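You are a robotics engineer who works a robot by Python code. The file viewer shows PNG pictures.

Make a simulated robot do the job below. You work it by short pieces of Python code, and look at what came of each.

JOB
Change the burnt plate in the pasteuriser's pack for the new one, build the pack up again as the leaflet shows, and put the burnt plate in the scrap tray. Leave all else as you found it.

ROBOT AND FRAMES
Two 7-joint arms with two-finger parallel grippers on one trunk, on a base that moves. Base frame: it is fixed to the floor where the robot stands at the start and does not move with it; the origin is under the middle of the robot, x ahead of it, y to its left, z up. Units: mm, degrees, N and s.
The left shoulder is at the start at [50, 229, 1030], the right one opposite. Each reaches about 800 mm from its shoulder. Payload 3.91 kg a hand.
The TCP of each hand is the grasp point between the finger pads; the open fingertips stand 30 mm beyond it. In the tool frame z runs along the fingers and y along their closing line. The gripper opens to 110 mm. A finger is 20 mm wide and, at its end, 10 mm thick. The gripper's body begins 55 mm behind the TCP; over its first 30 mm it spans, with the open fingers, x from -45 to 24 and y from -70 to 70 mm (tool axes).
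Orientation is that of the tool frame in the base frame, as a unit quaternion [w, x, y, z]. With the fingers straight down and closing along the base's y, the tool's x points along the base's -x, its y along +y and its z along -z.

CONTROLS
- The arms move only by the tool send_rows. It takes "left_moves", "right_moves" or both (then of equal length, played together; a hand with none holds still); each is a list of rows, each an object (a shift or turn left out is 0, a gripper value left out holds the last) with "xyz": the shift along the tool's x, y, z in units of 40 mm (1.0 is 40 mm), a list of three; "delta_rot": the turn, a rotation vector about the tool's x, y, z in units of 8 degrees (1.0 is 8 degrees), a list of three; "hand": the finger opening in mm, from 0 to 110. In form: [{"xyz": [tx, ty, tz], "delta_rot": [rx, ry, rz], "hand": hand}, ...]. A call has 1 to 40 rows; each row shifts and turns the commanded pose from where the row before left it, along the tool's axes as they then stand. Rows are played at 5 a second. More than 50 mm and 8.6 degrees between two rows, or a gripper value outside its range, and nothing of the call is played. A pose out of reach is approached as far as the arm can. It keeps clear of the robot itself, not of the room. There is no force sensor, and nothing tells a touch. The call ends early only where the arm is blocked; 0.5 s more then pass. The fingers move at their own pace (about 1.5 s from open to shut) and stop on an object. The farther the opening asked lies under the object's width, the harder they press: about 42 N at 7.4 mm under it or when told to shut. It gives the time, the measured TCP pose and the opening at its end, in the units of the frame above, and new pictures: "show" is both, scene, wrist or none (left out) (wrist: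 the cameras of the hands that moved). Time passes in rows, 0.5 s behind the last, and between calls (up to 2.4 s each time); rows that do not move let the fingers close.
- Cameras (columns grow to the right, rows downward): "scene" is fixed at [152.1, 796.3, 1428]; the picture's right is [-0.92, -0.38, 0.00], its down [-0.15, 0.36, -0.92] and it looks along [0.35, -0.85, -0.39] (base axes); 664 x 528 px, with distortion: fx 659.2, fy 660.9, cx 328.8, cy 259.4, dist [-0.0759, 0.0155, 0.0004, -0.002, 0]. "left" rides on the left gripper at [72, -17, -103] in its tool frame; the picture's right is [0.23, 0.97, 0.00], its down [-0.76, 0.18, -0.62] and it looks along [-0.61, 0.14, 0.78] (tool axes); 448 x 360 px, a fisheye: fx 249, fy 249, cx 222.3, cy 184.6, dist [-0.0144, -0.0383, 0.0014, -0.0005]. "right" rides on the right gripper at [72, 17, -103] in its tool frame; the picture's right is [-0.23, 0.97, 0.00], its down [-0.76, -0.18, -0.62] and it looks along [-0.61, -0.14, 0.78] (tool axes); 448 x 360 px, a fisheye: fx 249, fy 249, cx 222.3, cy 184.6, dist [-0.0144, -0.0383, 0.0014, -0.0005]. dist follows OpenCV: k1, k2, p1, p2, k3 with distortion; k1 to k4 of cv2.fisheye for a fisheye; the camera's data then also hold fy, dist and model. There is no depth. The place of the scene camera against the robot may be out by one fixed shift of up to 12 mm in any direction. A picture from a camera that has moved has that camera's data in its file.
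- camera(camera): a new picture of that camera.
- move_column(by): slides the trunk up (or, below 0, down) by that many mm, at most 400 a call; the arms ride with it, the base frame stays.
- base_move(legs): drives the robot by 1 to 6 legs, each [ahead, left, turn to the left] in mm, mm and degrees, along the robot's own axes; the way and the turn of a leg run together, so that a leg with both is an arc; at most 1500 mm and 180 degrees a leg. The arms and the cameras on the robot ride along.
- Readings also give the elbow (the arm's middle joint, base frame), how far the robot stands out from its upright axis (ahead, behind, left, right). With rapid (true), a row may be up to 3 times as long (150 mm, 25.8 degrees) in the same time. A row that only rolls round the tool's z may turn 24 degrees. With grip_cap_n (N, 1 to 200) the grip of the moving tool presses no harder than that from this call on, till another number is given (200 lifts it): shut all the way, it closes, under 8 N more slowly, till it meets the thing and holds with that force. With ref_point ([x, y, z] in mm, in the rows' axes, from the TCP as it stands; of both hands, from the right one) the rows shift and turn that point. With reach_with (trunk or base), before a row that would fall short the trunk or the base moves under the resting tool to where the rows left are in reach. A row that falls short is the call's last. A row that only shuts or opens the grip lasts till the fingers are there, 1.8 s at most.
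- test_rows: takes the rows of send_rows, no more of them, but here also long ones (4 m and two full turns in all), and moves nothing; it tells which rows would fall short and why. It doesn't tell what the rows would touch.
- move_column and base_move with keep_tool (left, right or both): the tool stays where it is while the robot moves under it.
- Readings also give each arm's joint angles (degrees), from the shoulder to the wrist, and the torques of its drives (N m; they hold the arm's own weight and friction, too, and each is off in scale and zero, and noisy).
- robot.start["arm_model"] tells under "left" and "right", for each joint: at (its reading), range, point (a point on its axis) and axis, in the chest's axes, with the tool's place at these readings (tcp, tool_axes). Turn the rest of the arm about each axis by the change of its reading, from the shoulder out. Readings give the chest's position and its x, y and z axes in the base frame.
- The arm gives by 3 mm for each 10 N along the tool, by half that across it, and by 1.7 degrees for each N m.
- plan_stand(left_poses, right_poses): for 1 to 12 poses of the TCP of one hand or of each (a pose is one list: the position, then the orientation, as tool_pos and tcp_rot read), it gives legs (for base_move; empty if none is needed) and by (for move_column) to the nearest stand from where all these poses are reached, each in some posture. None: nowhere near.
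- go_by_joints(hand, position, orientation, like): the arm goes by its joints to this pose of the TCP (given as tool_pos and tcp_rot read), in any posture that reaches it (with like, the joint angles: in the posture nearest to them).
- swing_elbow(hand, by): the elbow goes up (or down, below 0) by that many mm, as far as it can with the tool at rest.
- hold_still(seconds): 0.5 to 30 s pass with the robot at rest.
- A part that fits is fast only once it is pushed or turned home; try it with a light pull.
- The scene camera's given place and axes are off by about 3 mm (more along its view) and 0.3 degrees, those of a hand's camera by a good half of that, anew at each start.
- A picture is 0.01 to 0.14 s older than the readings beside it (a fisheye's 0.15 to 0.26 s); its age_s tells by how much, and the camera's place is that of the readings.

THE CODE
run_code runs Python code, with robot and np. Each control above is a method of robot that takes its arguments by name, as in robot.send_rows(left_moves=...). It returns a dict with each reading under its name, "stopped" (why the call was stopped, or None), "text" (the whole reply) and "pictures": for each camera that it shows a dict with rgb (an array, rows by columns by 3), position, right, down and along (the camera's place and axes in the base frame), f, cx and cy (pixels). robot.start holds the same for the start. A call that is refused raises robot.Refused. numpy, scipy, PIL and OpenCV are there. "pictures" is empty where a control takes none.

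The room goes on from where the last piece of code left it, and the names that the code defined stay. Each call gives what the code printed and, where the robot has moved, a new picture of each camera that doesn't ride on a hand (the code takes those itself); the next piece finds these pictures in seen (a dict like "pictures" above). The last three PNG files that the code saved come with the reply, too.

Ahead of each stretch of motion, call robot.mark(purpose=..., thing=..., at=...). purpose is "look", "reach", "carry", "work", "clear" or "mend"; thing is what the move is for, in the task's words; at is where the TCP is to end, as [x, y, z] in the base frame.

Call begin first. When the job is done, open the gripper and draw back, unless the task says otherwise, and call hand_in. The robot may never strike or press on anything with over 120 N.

Request:
begin()

```text
The code runs in /workdir/runs/start0.
time: 0.0
left_tool_pos: [414.7, -34.9, 1003.7]
left_tcp_rot: [0.0, 0.0, 1.0, 0.0]
left_grip_width: 110.2
left_joint angles: [94.9, 3.5, -65.4, 84.1, 92.6, -115.2, 82.3]
left_joint torques: [16.5, 0.39, 4.95, -0.56, -0.06, 0.04, 0.01]
left_elbow: [361.2, 231.3, 1063.2]
right_tool_pos: [297.6, -333.5, 1045.6]
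right_tcp_rot: [0.001, 0.0, 1.0, -0.001]
right_grip_width: 110.0
right_joint angles: [1.7, 113.8, 28.6, 120.3, -53.6, 101.4, -140.1]
right_joint torques: [5.09, 8.25, 4.58, -2.85, 0.1, -0.03, 0.0]
right_elbow: [62.7, -510.6, 1165.3]
trunk travel left (down, up): [-250.0, 253.0]
robot x, y, heading: [1.3, 0.6, 0.0]
stands out: [460.0, 295.0, 295.0, 582.0]
chest position: [0.7, -0.6, 1030.7]
chest axes: [[1.0, 0.0, 0.0], [0.0, 1.0, 0.0], [0.0, 0.0, 1.0]]
at 0 s; pictures: scene
```

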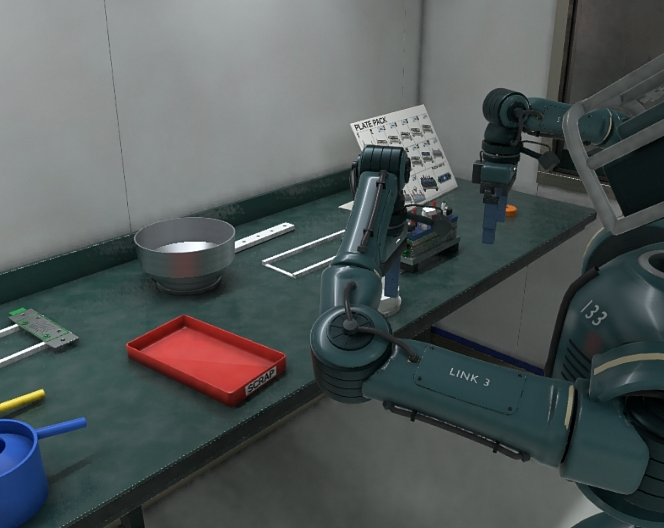

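```python
from PIL import Image
import cv2, json
def save(p,name,scale=1,crop=None):
    im=Image.fromarray(p['rgb'])
    if crop: im=im.crop(crop)
    if scale!=1: im=im.resize((int(im.width*scale),int(im.height*scale)),Image.LANCZOS)
    im.save(name)
P={}
for c in ['scene','left','right']:
    r=robot.camera(camera=c)
    P[c]=r['pictures'][c]
    print({k:v for k,v in P[c].items() if k!='rgb'})
save(P['scene'],'s.png',2)
save(P['left'],'l.png',2)
save(P['right'],'r.png',2)
print(robot.start.keys())
print(robot.start['arm_model'])
```

```text
{'position': array([ 152.1,  796.3, 1428. ]), 'right': array([-0.9237, -0.3831,  0.    ]), 'down': array([-0.1488,  0.3588, -0.9215]), 'along': array([ 0.353 , -0.8512, -0.3884]), 'f': 659.2, 'cx': 328.8, 'cy': 259.4, 'fy': 660.9, 'dist': array([-0.0759,  0.0155,  0.0004, -0.002 ,  0.    ]), 'model': 'radial', 'age_s': 0.086}
{'position': array([ 343.1,  -54.7, 1106.1]), 'right': array([-0.2266,  0.9739, -0.0015]), 'down': array([0.762 , 0.1782, 0.6226]), 'along': array([ 0.6067,  0.14  , -0.7826]), 'f': 249.0, 'cx': 222.3, 'cy': 184.6, 'fy': 249.0, 'dist': array([-0.0144, -0.0383,  0.0014, -0.0005]), 'model': 'fisheye', 'age_s': 0.21}
{'position': array([ 223.6, -317. , 1148.3]), 'right': array([ 2.284e-01,  9.736e-01, -3.000e-04]), 'down': array([ 0.7609, -0.1783,  0.6238]), 'along': array([ 0.6073, -0.1427, -0.7816]), 'f': 249.0, 'cx': 222.3, 'cy': 184.6, 'fy': 249.0, 'dist': array([-0.0144, -0.0383,  0.0014, -0.0005]), 'model': 'fisheye', 'age_s': 0.178}
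dict_keys(['stopped', 'text', 'time', 'left_tool_pos', 'left_tcp_rot', 'left_grip_width', 'left_joint angles', 'left_joint torques', 'left_elbow', 'right_tool_pos', 'right_tcp_rot', 'right_grip_width', 'right_joint angles', 'right_joint torques', 'right_elbow', 'trunk travel left (down, up)', 'robot x, y, heading', 'stands out', 'chest position', 'chest axes', 'pictures', 'arm_model'])
{'left': {'at': [94.89, 3.49, -65.45, 84.12, 92.64, -115.17, 82.28], 'range': [[-66.0, 170.0], [-23.0, 147.0], [-147.0, 147.0], [2.0, 144.0], [-164.0, 164.0], [-115.0, 115.0], [-172.0, 172.0]], 'point': [[50.0, 164.6, 0.0], [50.0, 229.0, 0.0], [142.5, 234.7, 7.9], [358.7, 229.7, 34.7], [390.1, 146.7, 76.4], [414.9, -36.3, 163.1], [414.9, -36.3, 108.1]], 'axis': [[0.0, -1.0, 0.0], [-0.0852, 0.0, 0.9964], [-0.9945, -0.0609, -0.085], [0.1027, -0.4147, -0.9041], [-0.1216, 0.8969, -0.4252], [-0.9909, -0.1344, 0.0], [0.0, 0.0, 1.0]], 'slides': [False, False, False, False, False, False, False], 'tcp': [414.9, -36.3, -26.9], 'tool_axes': [[-1.0, 0.0, 0.0], [0.0, 1.0, 0.0], [0.0, 0.0, -1.0]]}, 'right': {'at': [1.71, 113.78, 28.6, 120.33, -53.57, 101.36, -140.13], 'range': [[-66.0, 170.0], [-23.0, 147.0], [-147.0, 147.0], [2.0, 144.0], [-164.0, 164.0], [-115.0, 115.0], [-172.0, 172.0]], 'point': [[50.0, -164.6, 0.0], [50.0, -229.0, 0.0], [48.9, -314.1, 37.5], [63.6, -508.8, 134.2], [144.3, -462.3, 164.8], [297.8, -334.1, 205.0], [297.8, -334.1, 150.0]], 'axis': [[0.0, -1.0, 0.0], [-0.9996, 0.0, -0.0298], [-0.012, -0.9151, 0.403], [-0.5024, 0.354, 0.7889], [0.7523, 0.6286, 0.197], [-0.6412, 0.7674, 0.0], [0.0, 0.0, -1.0]], 'slides': [False, False, False, False, False, False, False], 'tcp': [297.8, -334.1, 15.0], 'tool_axes': [[-1.0, -0.0001, 0.0], [-0.0001, 1.0, 0.0], [0.0, 0.0, -1.0]]}}
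at 0 s; pictures: s.png, l.png, r.png
```

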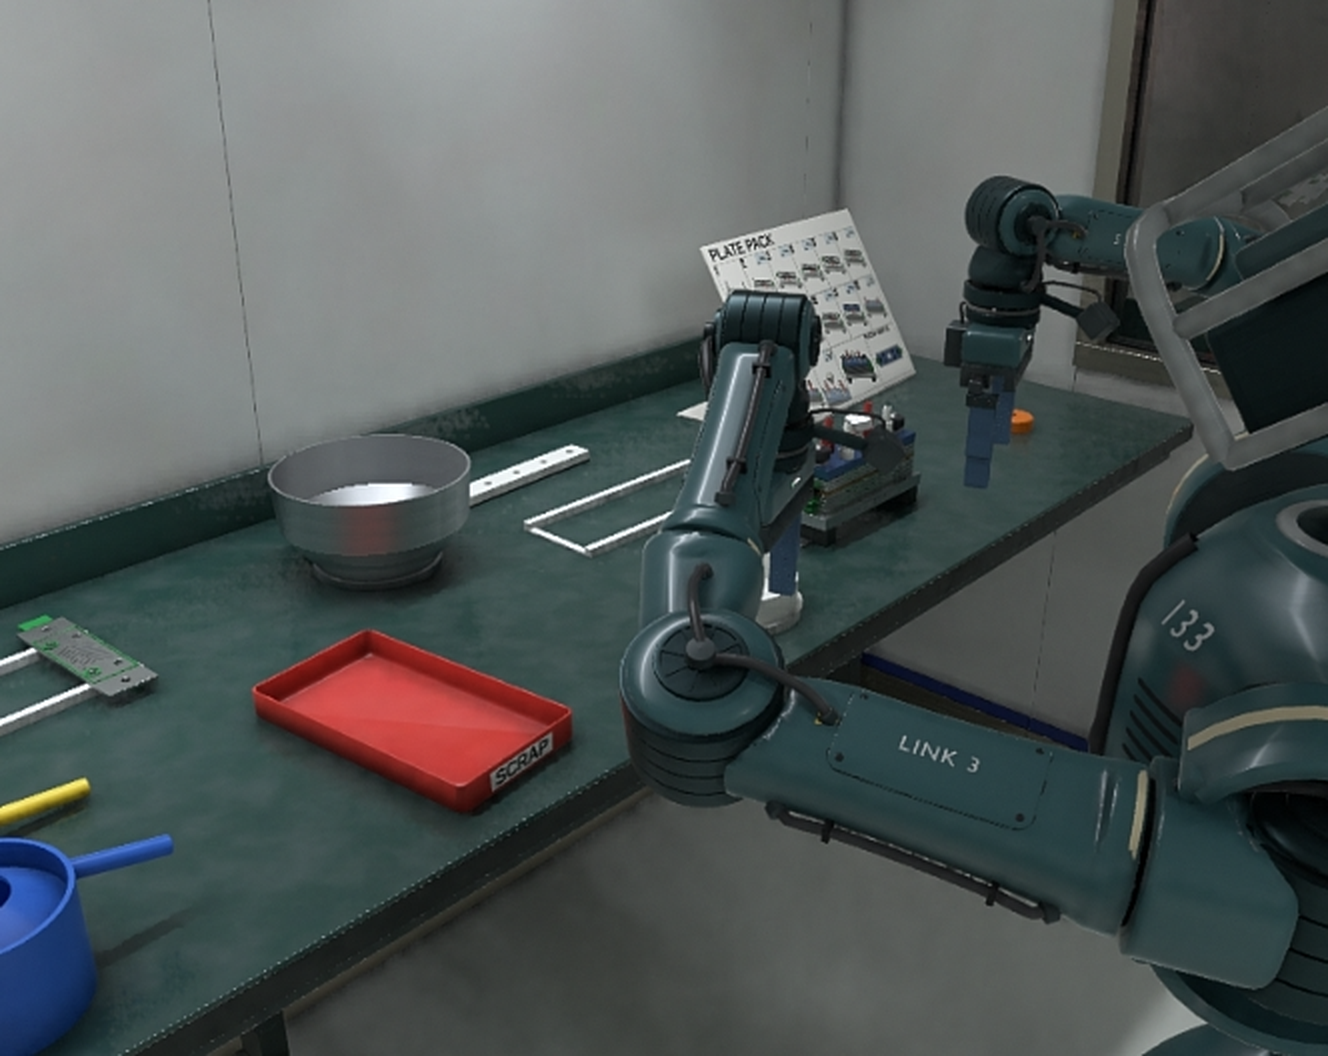

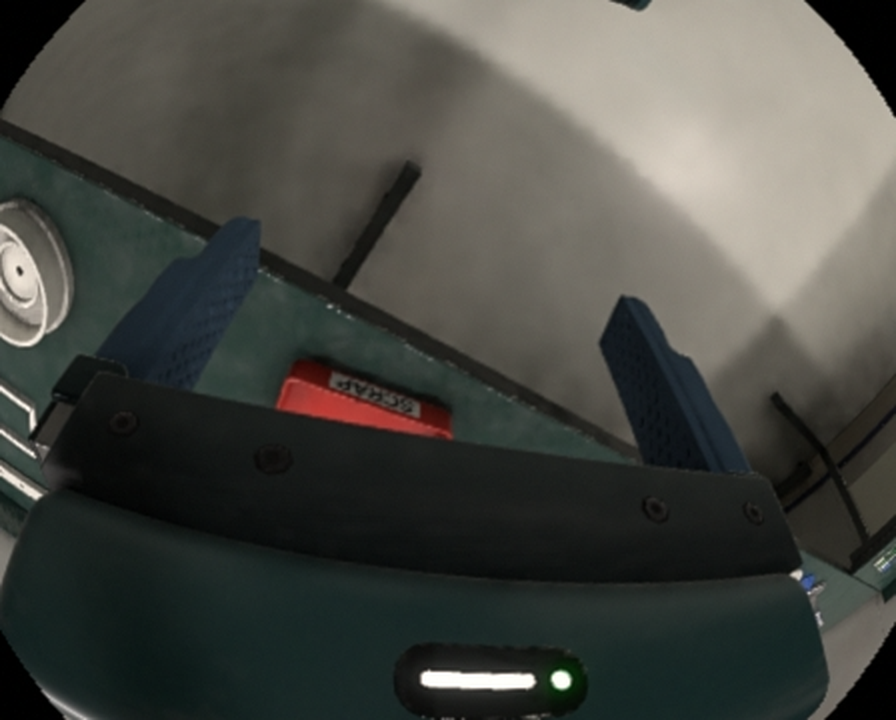

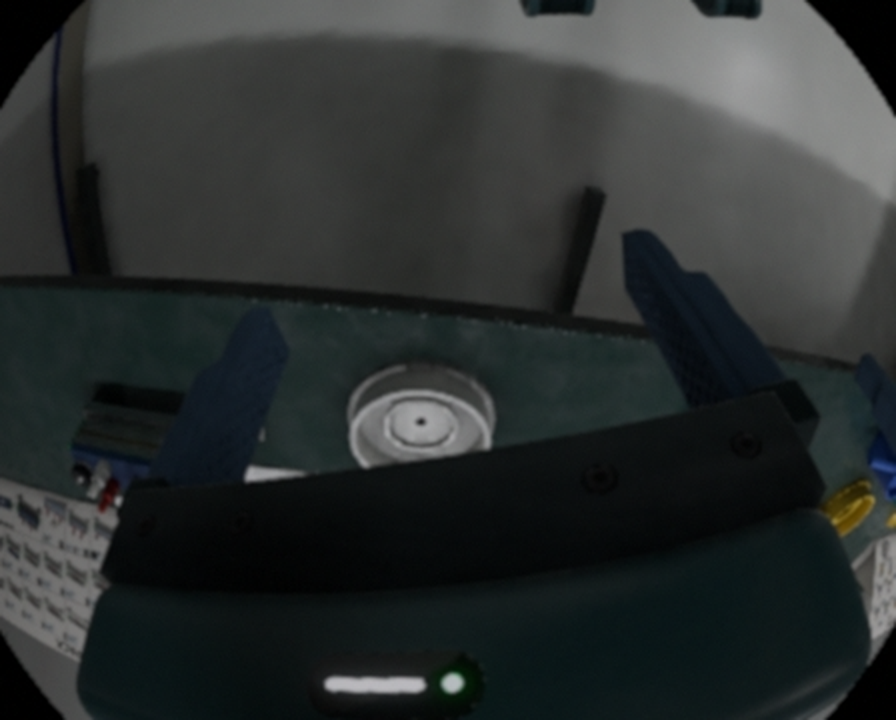

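```python
from scipy.spatial.transform import Rotation as Rot
def K(p): return np.array([[p['f'],0,p['cx']],[0,p.get('fy',p['f']),p['cy']],[0,0,1.]])
def Rc(p):
    M=np.array([p['right'],p['down'],p['along']],float).T
    u,s,vt=np.linalg.svd(M); return u@vt
def ray(p,uv):
    uv=np.array(uv,float).reshape(-1,1,2)
    if p['model']=='fisheye':
        x=(uv[:,0,0]-p['cx'])/p['f']; y=(uv[:,0,1]-p['cy'])/p['fy']
        td=np.hypot(x,y); th=td.copy(); k=p['dist']
        for i in range(30):
            f=th*(1+k[0]*th**2+k[1]*th**4+k[2]*th**6+k[3]*th**8)-td
            df=1+3*k[0]*th**2+5*k[1]*th**4+7*k[2]*th**6+9*k[3]*th**8
            th=th-f/df
        s=np.where(td>1e-9,np.sin(th)/np.maximum(td,1e-9),1)
        d=np.c_[x*s,y*s,np.cos(th)]
    else:
        n=cv2.undistortPoints(uv,K(p),np.array(p['dist'],float)).reshape(-1,2)
        d=np.c_[n,np.ones(len(n))]; d/=np.linalg.norm(d,axis=1)[:,None]
    d=d@Rc(p).T
    return d[0] if len(d)==1 else d
def proj(p,X):
    X=np.array(X,float).reshape(-1,3)
    c=(X-p['position'])@Rc(p)
    if p['model']=='fisheye':
        r=np.hypot(c[:,0],c[:,1]); th=np.arctan2(r,c[:,2]); k=p['dist']
        td=th*(1+k[0]*th**2+k[1]*th**4+k[2]*th**6+k[3]*th**8)
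        uv=np.c_[p['cx']+p['f']*td*c[:,0]/np.maximum(r,1e-9),p['cy']+p['fy']*td*c[:,1]/np.maximum(r,1e-9)]
    else:
        uv=cv2.projectPoints(c.reshape(-1,1,3),np.zeros(3),np.zeros(3),K(p),np.array(p['dist'],float))[0].reshape(-1,2)
    return uv[0] if len(uv)==1 else uv
def onz(p,uv,z):
    d=ray(p,uv); d2=np.atleast_2d(d)
    X=p['position']+d2*((z-p['position'][2])/d2[:,2])[:,None]
    return X[0] if d.ndim==1 else X
def tri(obs):
    A=np.zeros((3,3));b=np.zeros(3)
    for p,uv in obs:
        d=ray(p,uv); M=np.eye(3)-np.outer(d,d); A+=M; b+=M@p['position']
    X=np.linalg.solve(A,b)
    return X,[np.round(proj(p,X)-np.array(uv),1) for p,uv in obs]
np.set_printoptions(precision=1,suppress=True)
print(tri([(P['left'],(10,135.5)),(P['right'],(210.5,211))]))
print(tri([(P['left'],(10,135.5)),(P['right'],(210.5,211)),(P['scene'],(385,302))]))
# scrap label
print(tri([(P['left'],(188,197)),(P['scene'],(261,381))]))
save(P['scene'],'s.png',5,(330,90,540,330))
save(P['scene'],'s2.png',5,(0,190,300,420))
```

```text
(array([ 559.2, -420.1,  795. ]), [array([ 0.1, -0.3]), array([-0. ,  0.3])])
(array([ 539.3, -411.1,  805.9]), [array([-2. , -6.2]), array([ 1.6, -3.6]), array([-7.1, -3.9])])
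(array([627.7, -49.1, 793.2]), [array([-0.3,  1.2]), array([0.8, 1. ])])
at 0 s; pictures: s.png, s2.png
```

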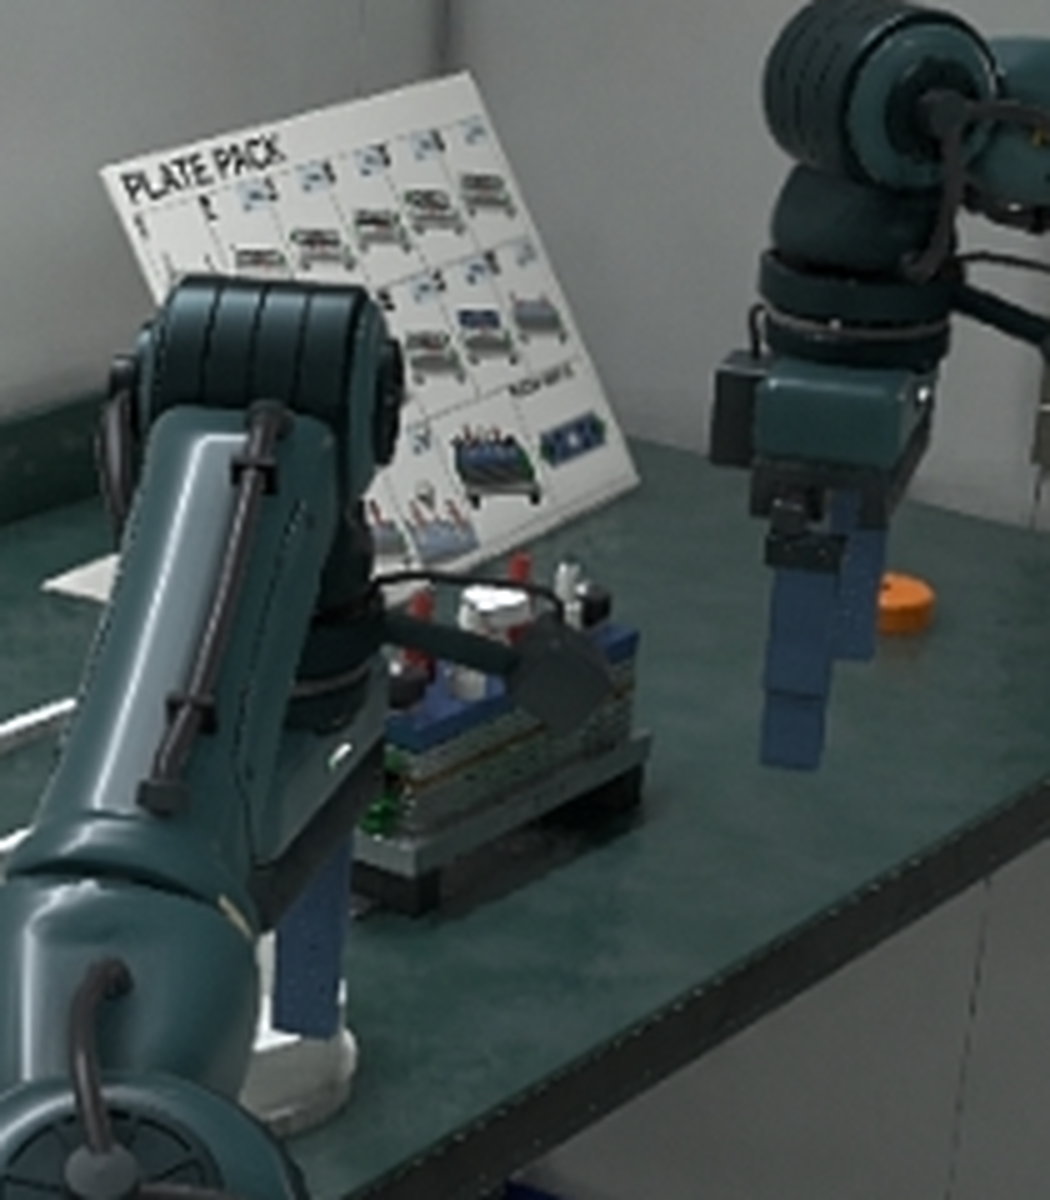

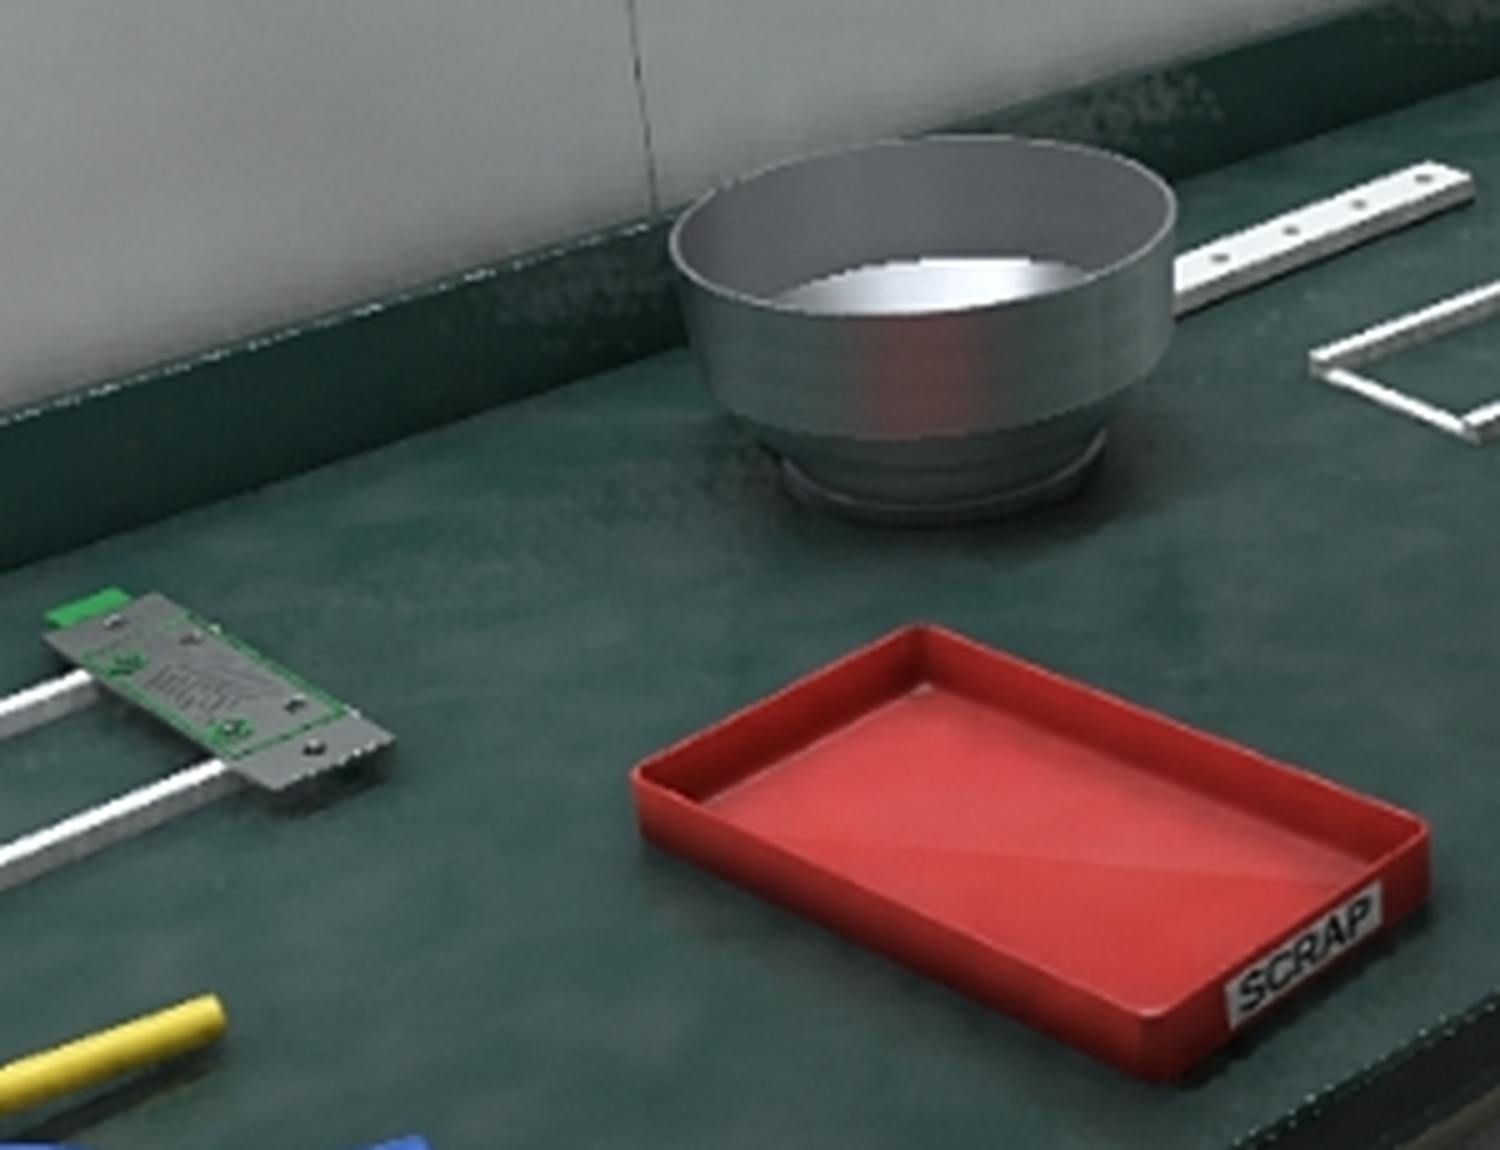

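```python
def ortho(p,z,x0,x1,y0,y1,res=1.0,grid=100,name=None):
    # image: up=+x, left=+y
    xs=np.arange(x1,x0,-res); ys=np.arange(y1,y0,-res)
    X,Y=np.meshgrid(xs,ys,indexing='ij')
    pts=np.c_[X.ravel(),Y.ravel(),np.full(X.size,z)]
    uv=proj(p,pts).reshape(X.shape+(2,)).astype(np.float32)
    c=((pts-p['position'])@Rc(p)); bad=(c[:,2]/np.linalg.norm(c,axis=1)<(0.3 if p['model']=='fisheye' else 0.7)).reshape(X.shape)
    im=cv2.remap(p['rgb'],uv[...,0],uv[...,1],cv2.INTER_CUBIC); im[bad]=0
    if grid:
        for x in np.arange(np.ceil(x0/grid)*grid,x1,grid):
            r=int(round((x1-x)/res)); im[min(r,im.shape[0]-1),::4]=(255,255,0); cv2.putText(im,str(int(x)),(2,r-2),0,0.4,(255,255,0))
        for y in np.arange(np.ceil(y0/grid)*grid,y1,grid):
            c=int(round((y1-y)/res)); im[::4,min(c,im.shape[1]-1)]=(255,255,0); cv2.putText(im,str(int(y)),(c+2,12),0,0.4,(255,255,0))
    if name: Image.fromarray(im).save(name)
    return im
ortho(P['scene'],780,200,1400,-1400,600,1.4,100,'o.png')
ortho(P['right'],780,200,1400,-1400,600,1.4,100,'o2.png');
print(onz(P['scene'],[(61,528),(320,387),(594,215)],780))
```

```text
[[  718.6   340.    780. ]
 [  536.8   -91.6   780. ]
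 [  123.9 -1258.2   780. ]]
at 0 s; pictures: o.png, o2.png
```

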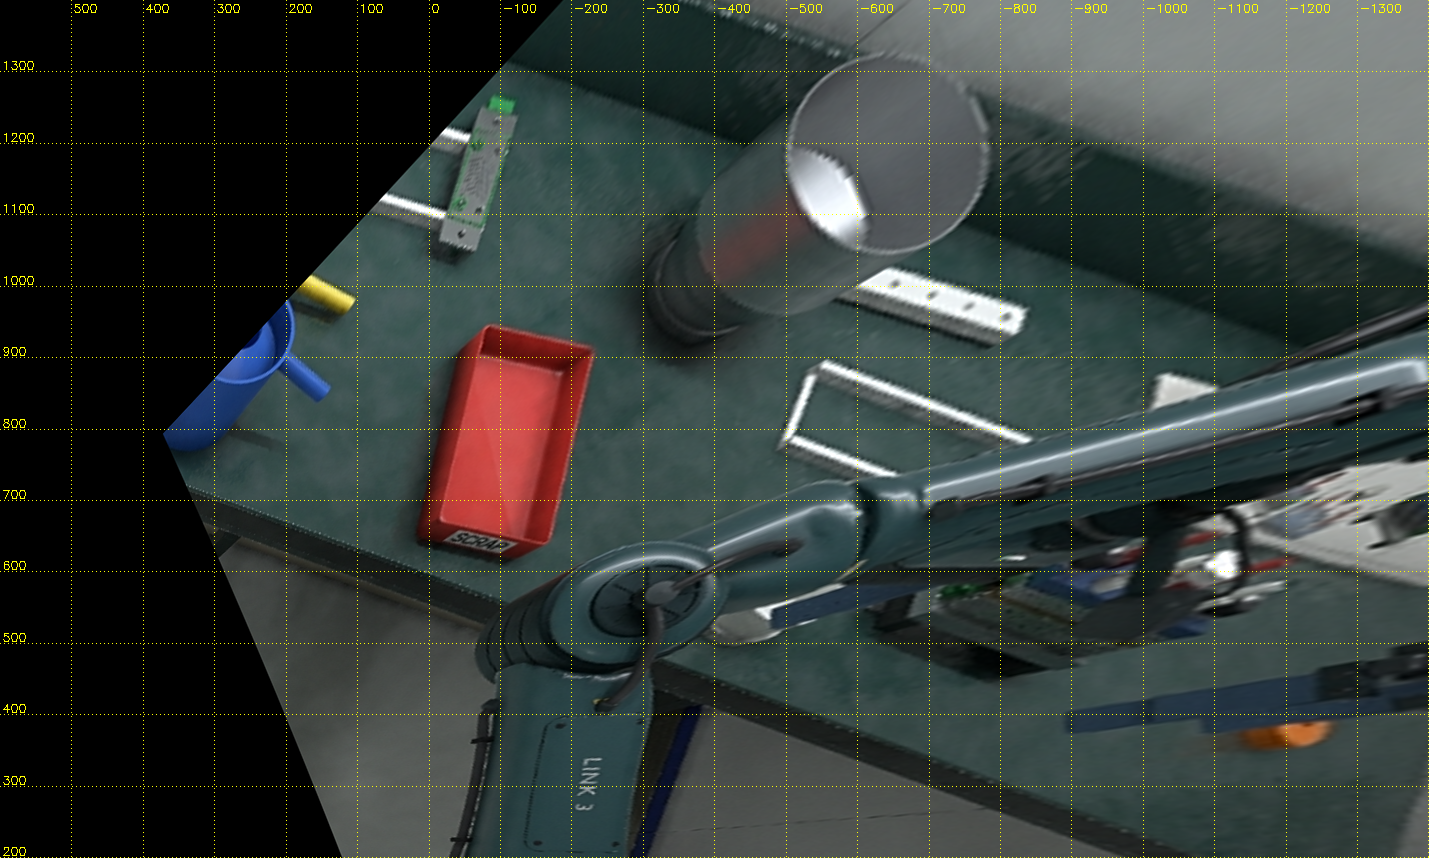

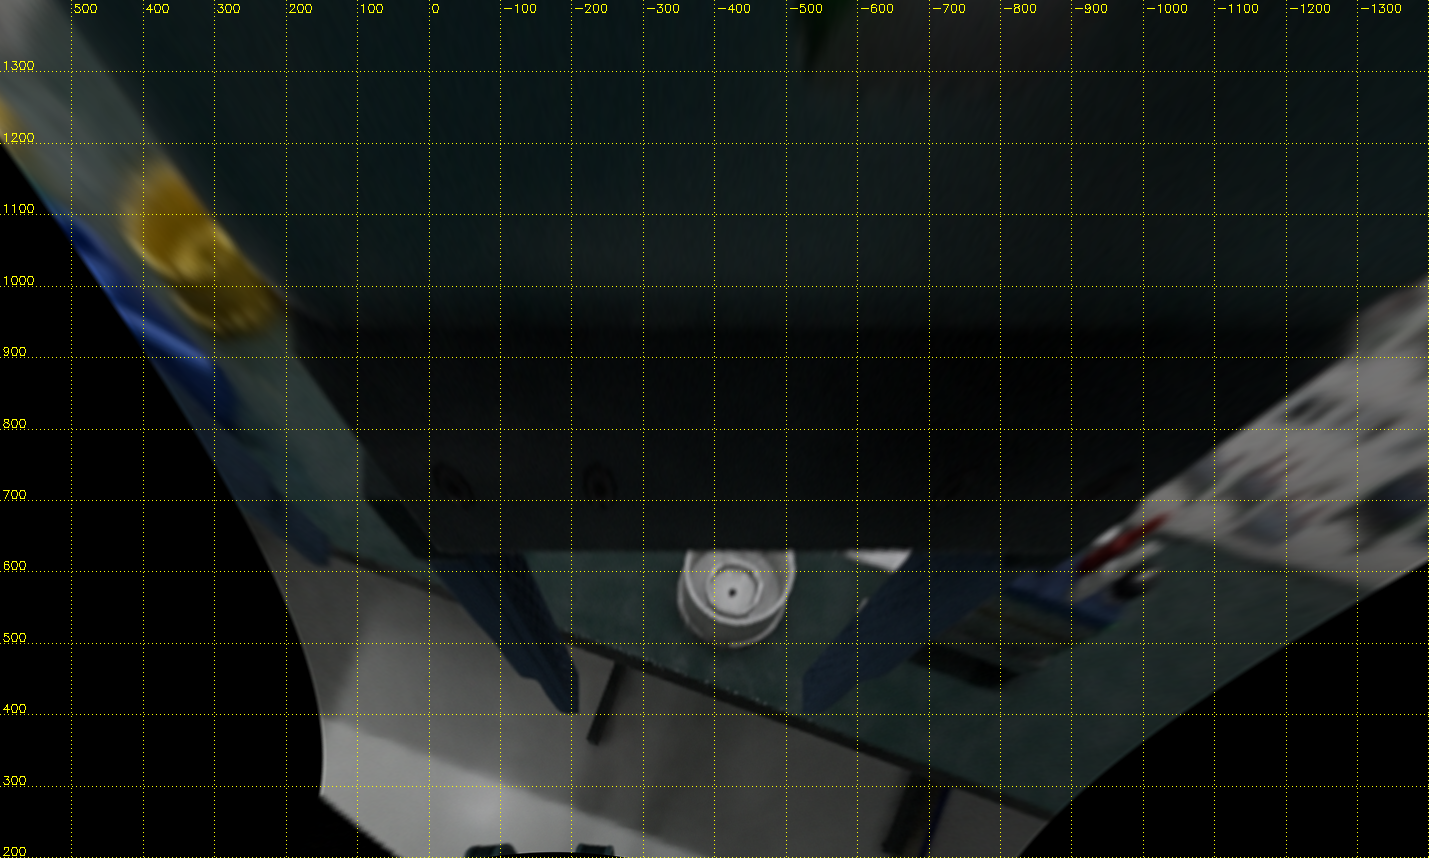

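```python
ang=np.radians(-20.4)
def setframe(a):
    global U,V,Z,RB
    U=np.array([np.cos(a),np.sin(a),0]);V=np.array([-np.sin(a),np.cos(a),0]);Z=np.array([0,0,1.])
    RB=np.c_[U,V,Z]
setframe(ang)
def toB(X): return np.array(X,float)@RB
def toW(b): return np.array(b,float)@RB.T
print('legs',toB(onz(P['right'],[(298,95),(45,83)],0)),toB(onz(P['left'],[(207,82),(388,197)],0)))
print('edge',toB(onz(P['right'],[(10,140),(200,151),(310,167)],780)))
print('edge',toB(onz(P['left'],[(10,70),(170,149),(300,224)],780)))
print('edge',toB(onz(P['scene'],[(61,528),(320,387),(594,215)],780)))
print('pack',toB(onz(P['scene'],[(414,273),(458,252)],780)))
print('leaflet',toB(onz(P['scene'],[(458,186),(339,207)],780)))
save(P['scene'],'s.png',4,(480,150,664,528))
im=P['right']['rgb'].astype(float); Image.fromarray(np.clip(255*(im/255)**0.6,0,255).astype(np.uint8)[::-1,::-1]).resize((1344,1080),Image.LANCZOS).save('r.png')
```

```text
legs [[  626.8   192.3     0. ]
 [  631.3 -1181.9     0. ]] [[ 622.8  170.8    0. ]
 [ 513.2 1605.4    0. ]]
edge [[ 543.2 -680.5  780. ]
 [ 543.1 -229.8  780. ]
 [ 549.3  -24.8  780. ]]
edge [[ 548.9 -242.9  780. ]
 [ 543.4  105.7  780. ]
 [ 555.3  397.4  780. ]]
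edge [[  555.    569.1   780. ]
 [  535.1   101.2   780. ]
 [  554.7 -1136.1   780. ]]
pack [[ 703.7 -404.8  780. ]
 [ 698.8 -592.5  780. ]]
leaflet [[ 1028.7 -1108.3   780. ]
 [ 1174.6  -655.4   780. ]]
at 0 s; pictures: s.png, r.png
```

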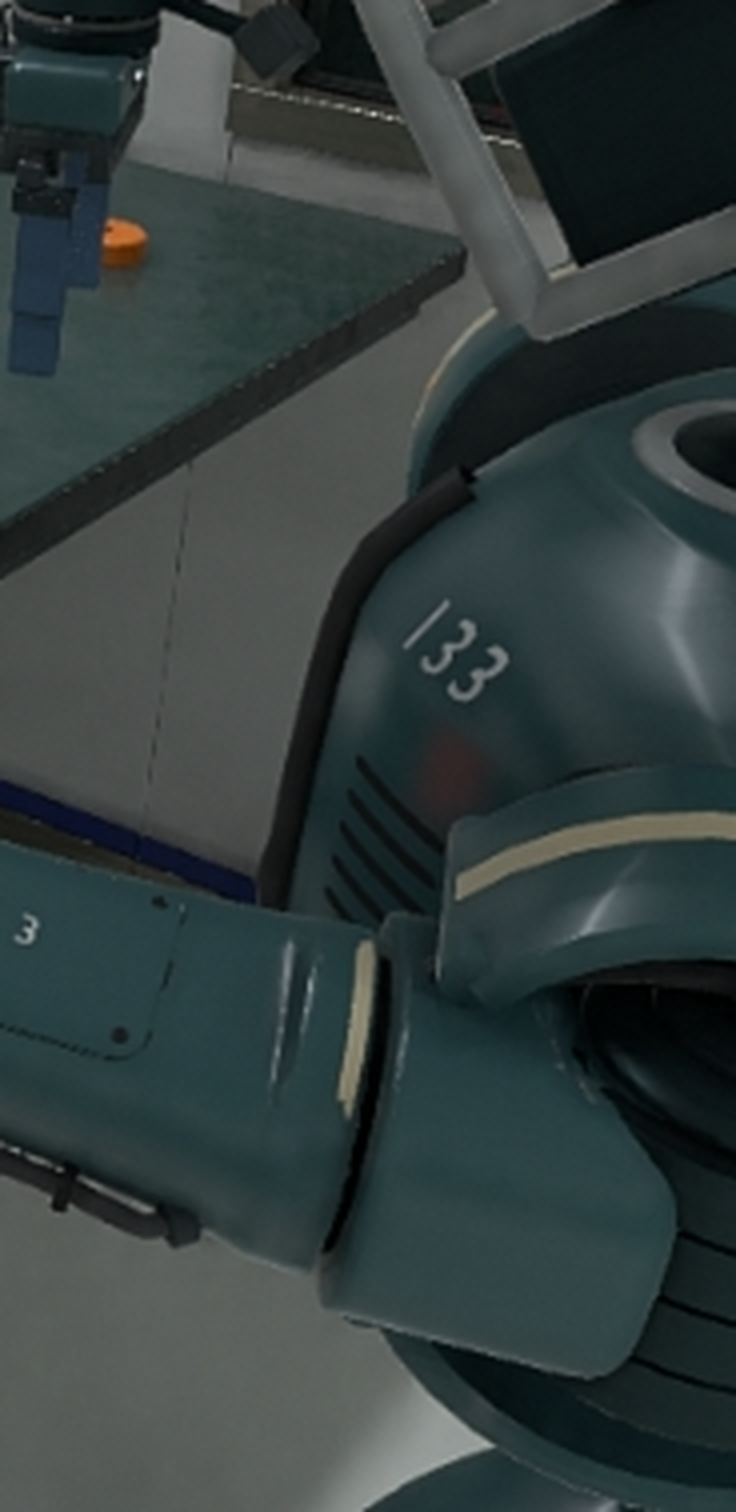

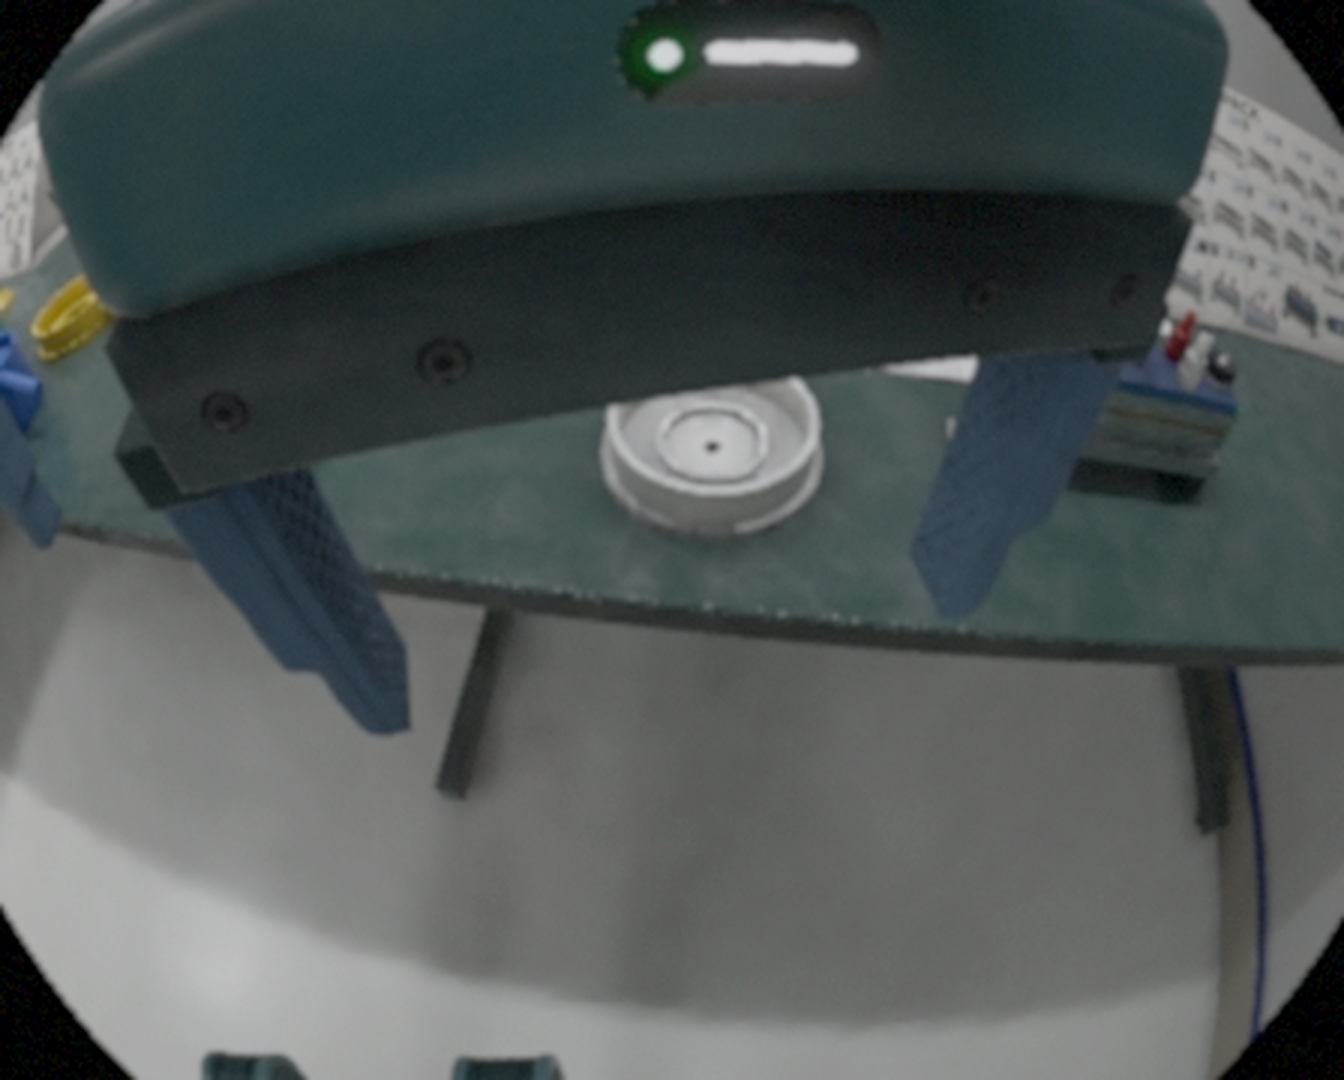

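```python
X,e=tri([(P['right'],(52,254)),(P['scene'],(434,201))]);print(toB(X),e)
X,e=tri([(P['right'],(45,246)),(P['scene'],(443.6,202.6))]);print(toB(X),e)
print('wall',toB(onz(P['right'],[(41,60),(41,20),(27,50)],0)))
print('wall',toB(onz(P['scene'],[(432,330),(540,370)],100)),toB(onz(P['scene'],[(432,338),(510,365)],0)))
print('pods',onz(P['right'],[(278,7),(365,7)],100),onz(P['left'],[(315,4)],100))
for z in (780,):
  print('leaf',toB(onz(P['scene'],[(458,186),(420,207)],z)))
print(robot.start['text'])
```

```text
[ 741.4 -532.6  918.6] [array([-0.3,  2.2]), array([0.7, 1.9])]
[ 719.1 -542.9  916.9] [array([-0.3,  2.4]), array([0.8, 1.9])]
wall [[  484.7 -1203.7     0. ]
 [  226.6 -1215.6     0. ]
 [  395.3 -1332.1     0. ]]
wall [[ 1184.8 -1248.7   100. ]
 [  707.7 -1268.3   100. ]] [[ 1243.  -1343.5     0. ]
 [  880.4 -1376.      0. ]]
pods [[206.1 -85.  100. ]
 [200.4 339.  100. ]] [153.4 275.  100. ]
leaf [[ 1028.7 -1108.3   780. ]
 [  989.7  -828.8   780. ]]
time: 0.0
left_tool_pos: [414.7, -34.9, 1003.7]
left_tcp_rot: [0.0, 0.0, 1.0, 0.0]
left_grip_width: 110.2
left_joint angles: [94.9, 3.5, -65.4, 84.1, 92.6, -115.2, 82.3]
left_joint torques: [16.5, 0.39, 4.95, -0.56, -0.06, 0.04, 0.01]
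left_elbow: [361.2, 231.3, 1063.2]
right_tool_pos: [297.6, -333.5, 1045.6]
right_tcp_rot: [0.001, 0.0, 1.0, -0.001]
right_grip_width: 110.0
right_joint angles: [1.7, 113.8, 28.6, 120.3, -53.6, 101.4, -140.1]
right_joint torques: [5.09, 8.25, 4.58, -2.85, 0.1, -0.03, 0.0]
right_elbow: [62.7, -510.6, 1165.3]
trunk travel left (down, up): [-250.0, 253.0]
robot x, y, heading: [1.3, 0.6, 0.0]
stands out: [460.0, 295.0, 295.0, 582.0]
chest position: [0.7, -0.6, 1030.7]
chest axes: [[1.0, 0.0, 0.0], [0.0, 1.0, 0.0], [0.0, 0.0, 1.0]]
at 0 s; pictures: none, as the robot has not moved
```

```python
p=P['scene']
for uv in [(546,368),(552,330),(558,300),(575,485),(600,512),(570,527),(545,470)]:
    d=ray(p,uv); t=-(p['position'][:2]@d[:2])/(d[:2]@d[:2]); X=p['position']+t*d
    print(uv,X,np.hypot(*X[:2]))
```

```text
(546, 368) [169.5   3.7 961.1] 169.51051466912557
(552, 330) [ 169.3    3.7 1018.2] 169.38068367278785
(558, 300) [ 167.6    3.3 1061.3] 167.658496592839
(575, 485) [104.7  -6.2 775.5] 104.90490199220541
(600, 512) [ 64.  -7. 738.] 64.43021448443082
(570, 527) [ 99.6  -6.5 697.2] 99.82365463119191
(545, 470) [148.7  -0.6 793.5] 148.65386720618082
at 0 s; pictures: none, as the robot has not moved
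```

```python
S=robot.start
def upd(r):
    global S
    S=r
    if r.get('stopped'): print('STOPPED:',r['stopped'])
    return r
def leg_to(u,v,head=None):
    x,y,h=S['robot x, y, heading']
    if head is None: head=np.degrees(ang)
    T=toW([u,v,0])[:2]-np.array([x,y]); th=np.radians(head-h); hm=np.radians(h)+th/2
    R=np.array([[np.cos(hm),np.sin(hm)],[-np.sin(hm),np.cos(hm)]])
    s=np.sinc(th/2/np.pi)
    a,l=R@T/s
    return [float(a),float(l),float(np.degrees(th))]
lg=leg_to(290,-500); print(lg)
robot.mark(purpose='reach',thing='plate pack',at=[float(v) for v in toW([705,-535,1004])])
r=upd(robot.base_move(legs=[lg])); print(r['text'])
def cam(c):
    return robot.camera(camera=c)['pictures'][c]
def showc(p,name,scale=3,gamma=0.8,flip=True,crop=None):
    im=p['rgb'].astype(float); im=np.clip(255*(im/255)**gamma,0,255).astype(np.uint8)
    if crop: im=im[crop[1]:crop[3],crop[0]:crop[2]]
    if flip: im=im[::-1,::-1]
    Image.fromarray(im).resize((int(im.shape[1]*scale),int(im.shape[0]*scale)),Image.BICUBIC).save(name)
L1=cam('left');R1=cam('right');S1=cam('scene')
showc(L1,'l.png');showc(R1,'r.png',gamma=0.6)
```

```text
[196.73869400932946, -547.1586580811808, -20.4]
time: 5.1
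left_tool_pos: [473.8, -745.5, 1003.3]
left_tcp_rot: [0.001, 0.174, 0.985, 0.0]
left_grip_width: 110.2
left_joint angles: [94.9, 3.5, -65.5, 84.1, 92.6, -115.2, 82.3]
left_joint torques: [16.64, 0.28, 4.79, -0.39, 0.0, 0.05, -0.05]
left_elbow: [513.9, -476.5, 1066.9]
right_tool_pos: [261.2, -984.2, 1044.6]
right_tcp_rot: [0.0, 0.175, 0.985, 0.001]
right_grip_width: 110.0
right_joint angles: [1.7, 113.8, 28.6, 120.3, -53.6, 101.4, -140.1]
right_joint torques: [5.04, 8.58, 4.62, -2.86, 0.12, -0.01, -0.02]
right_elbow: [-16.0, -1067.2, 1166.9]
trunk travel left (down, up): [-250.0, 253.0]
robot x, y, heading: [99.7, -568.0, -20.0]
stands out: [460.0, 295.0, 295.0, 582.0]
chest position: [96.5, -569.1, 1029.8]
chest axes: [[0.9391, -0.3436, -0.0004], [0.3436, 0.9391, 0.0004], [0.0003, -0.0005, 1.0]]
at 5 s; pictures: scene, l.png, r.png
```

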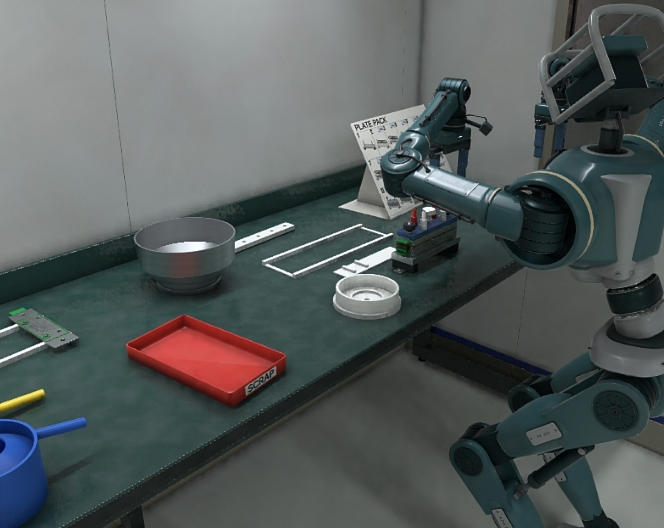

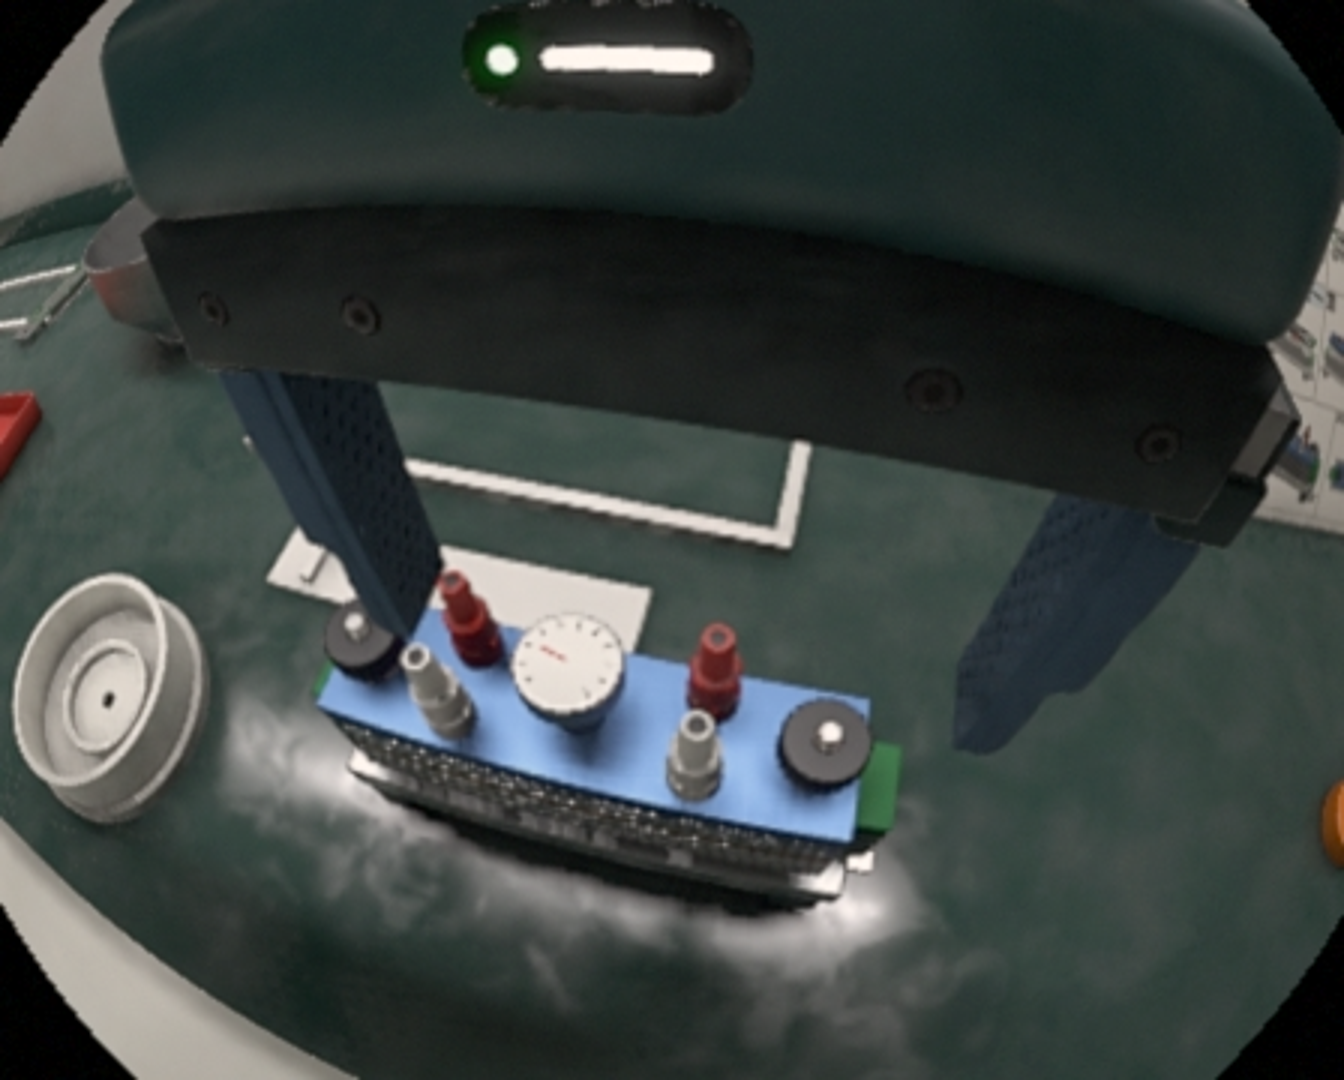

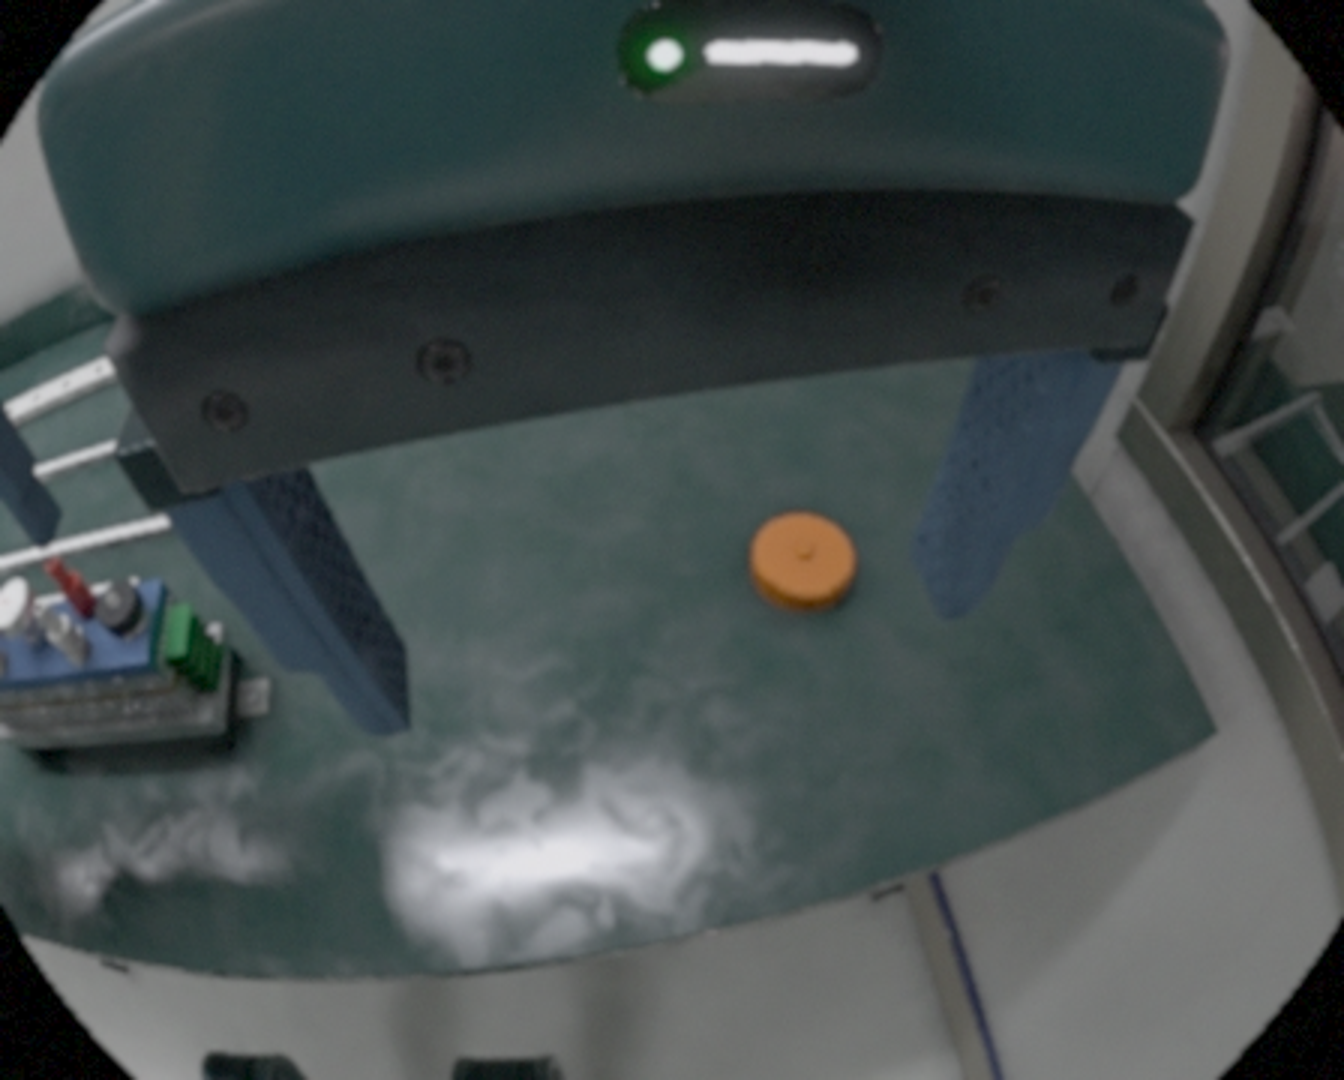

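```python
def orthoB(p,z,u0,u1,v0,v1,res=0.5,grid=50,name=None,gamma=0.8):
    us=np.arange(u1,u0,-res); vs=np.arange(v1,v0,-res)
    A,B=np.meshgrid(us,vs,indexing='ij')
    pts=toW(np.c_[A.ravel(),B.ravel(),np.full(A.size,z)])
    uv=proj(p,pts).reshape(A.shape+(2,)).astype(np.float32)
    c=((pts-p['position'])@Rc(p)); bad=(c[:,2]/np.linalg.norm(c,axis=1)<(0.3 if p['model']=='fisheye' else 0.7)).reshape(A.shape)
    src=np.clip(255*(p['rgb']/255.)**gamma,0,255).astype(np.uint8)
    im=cv2.remap(src,uv[...,0],uv[...,1],cv2.INTER_CUBIC); im[bad]=0
    if grid:
        for x in np.arange(np.ceil(u0/grid)*grid,u1,grid):
            r=int(round((u1-x)/res)); im[min(r,im.shape[0]-1),::6]=(255,255,0); cv2.putText(im,str(int(x)),(2,r-2),0,0.4,(255,255,0))
        for y in np.arange(np.ceil(v0/grid)*grid,v1,grid):
            c=int(round((v1-y)/res)); im[::6,min(c,im.shape[1]-1)]=(255,255,0); cv2.putText(im,str(int(y)),(c+2,12),0,0.4,(255,255,0))
    if name: Image.fromarray(im).save(name)
    return im
save(S1,'s.png',6,(250,170,480,330))
orthoB(L1,780,520,1100,-950,-50,0.7,50,'o.png')
orthoB(S1,780,520,1300,-1200,-50,0.9,50,'o2.png');
```

```text
at 5 s; pictures: s.png, o.png, o2.png
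```

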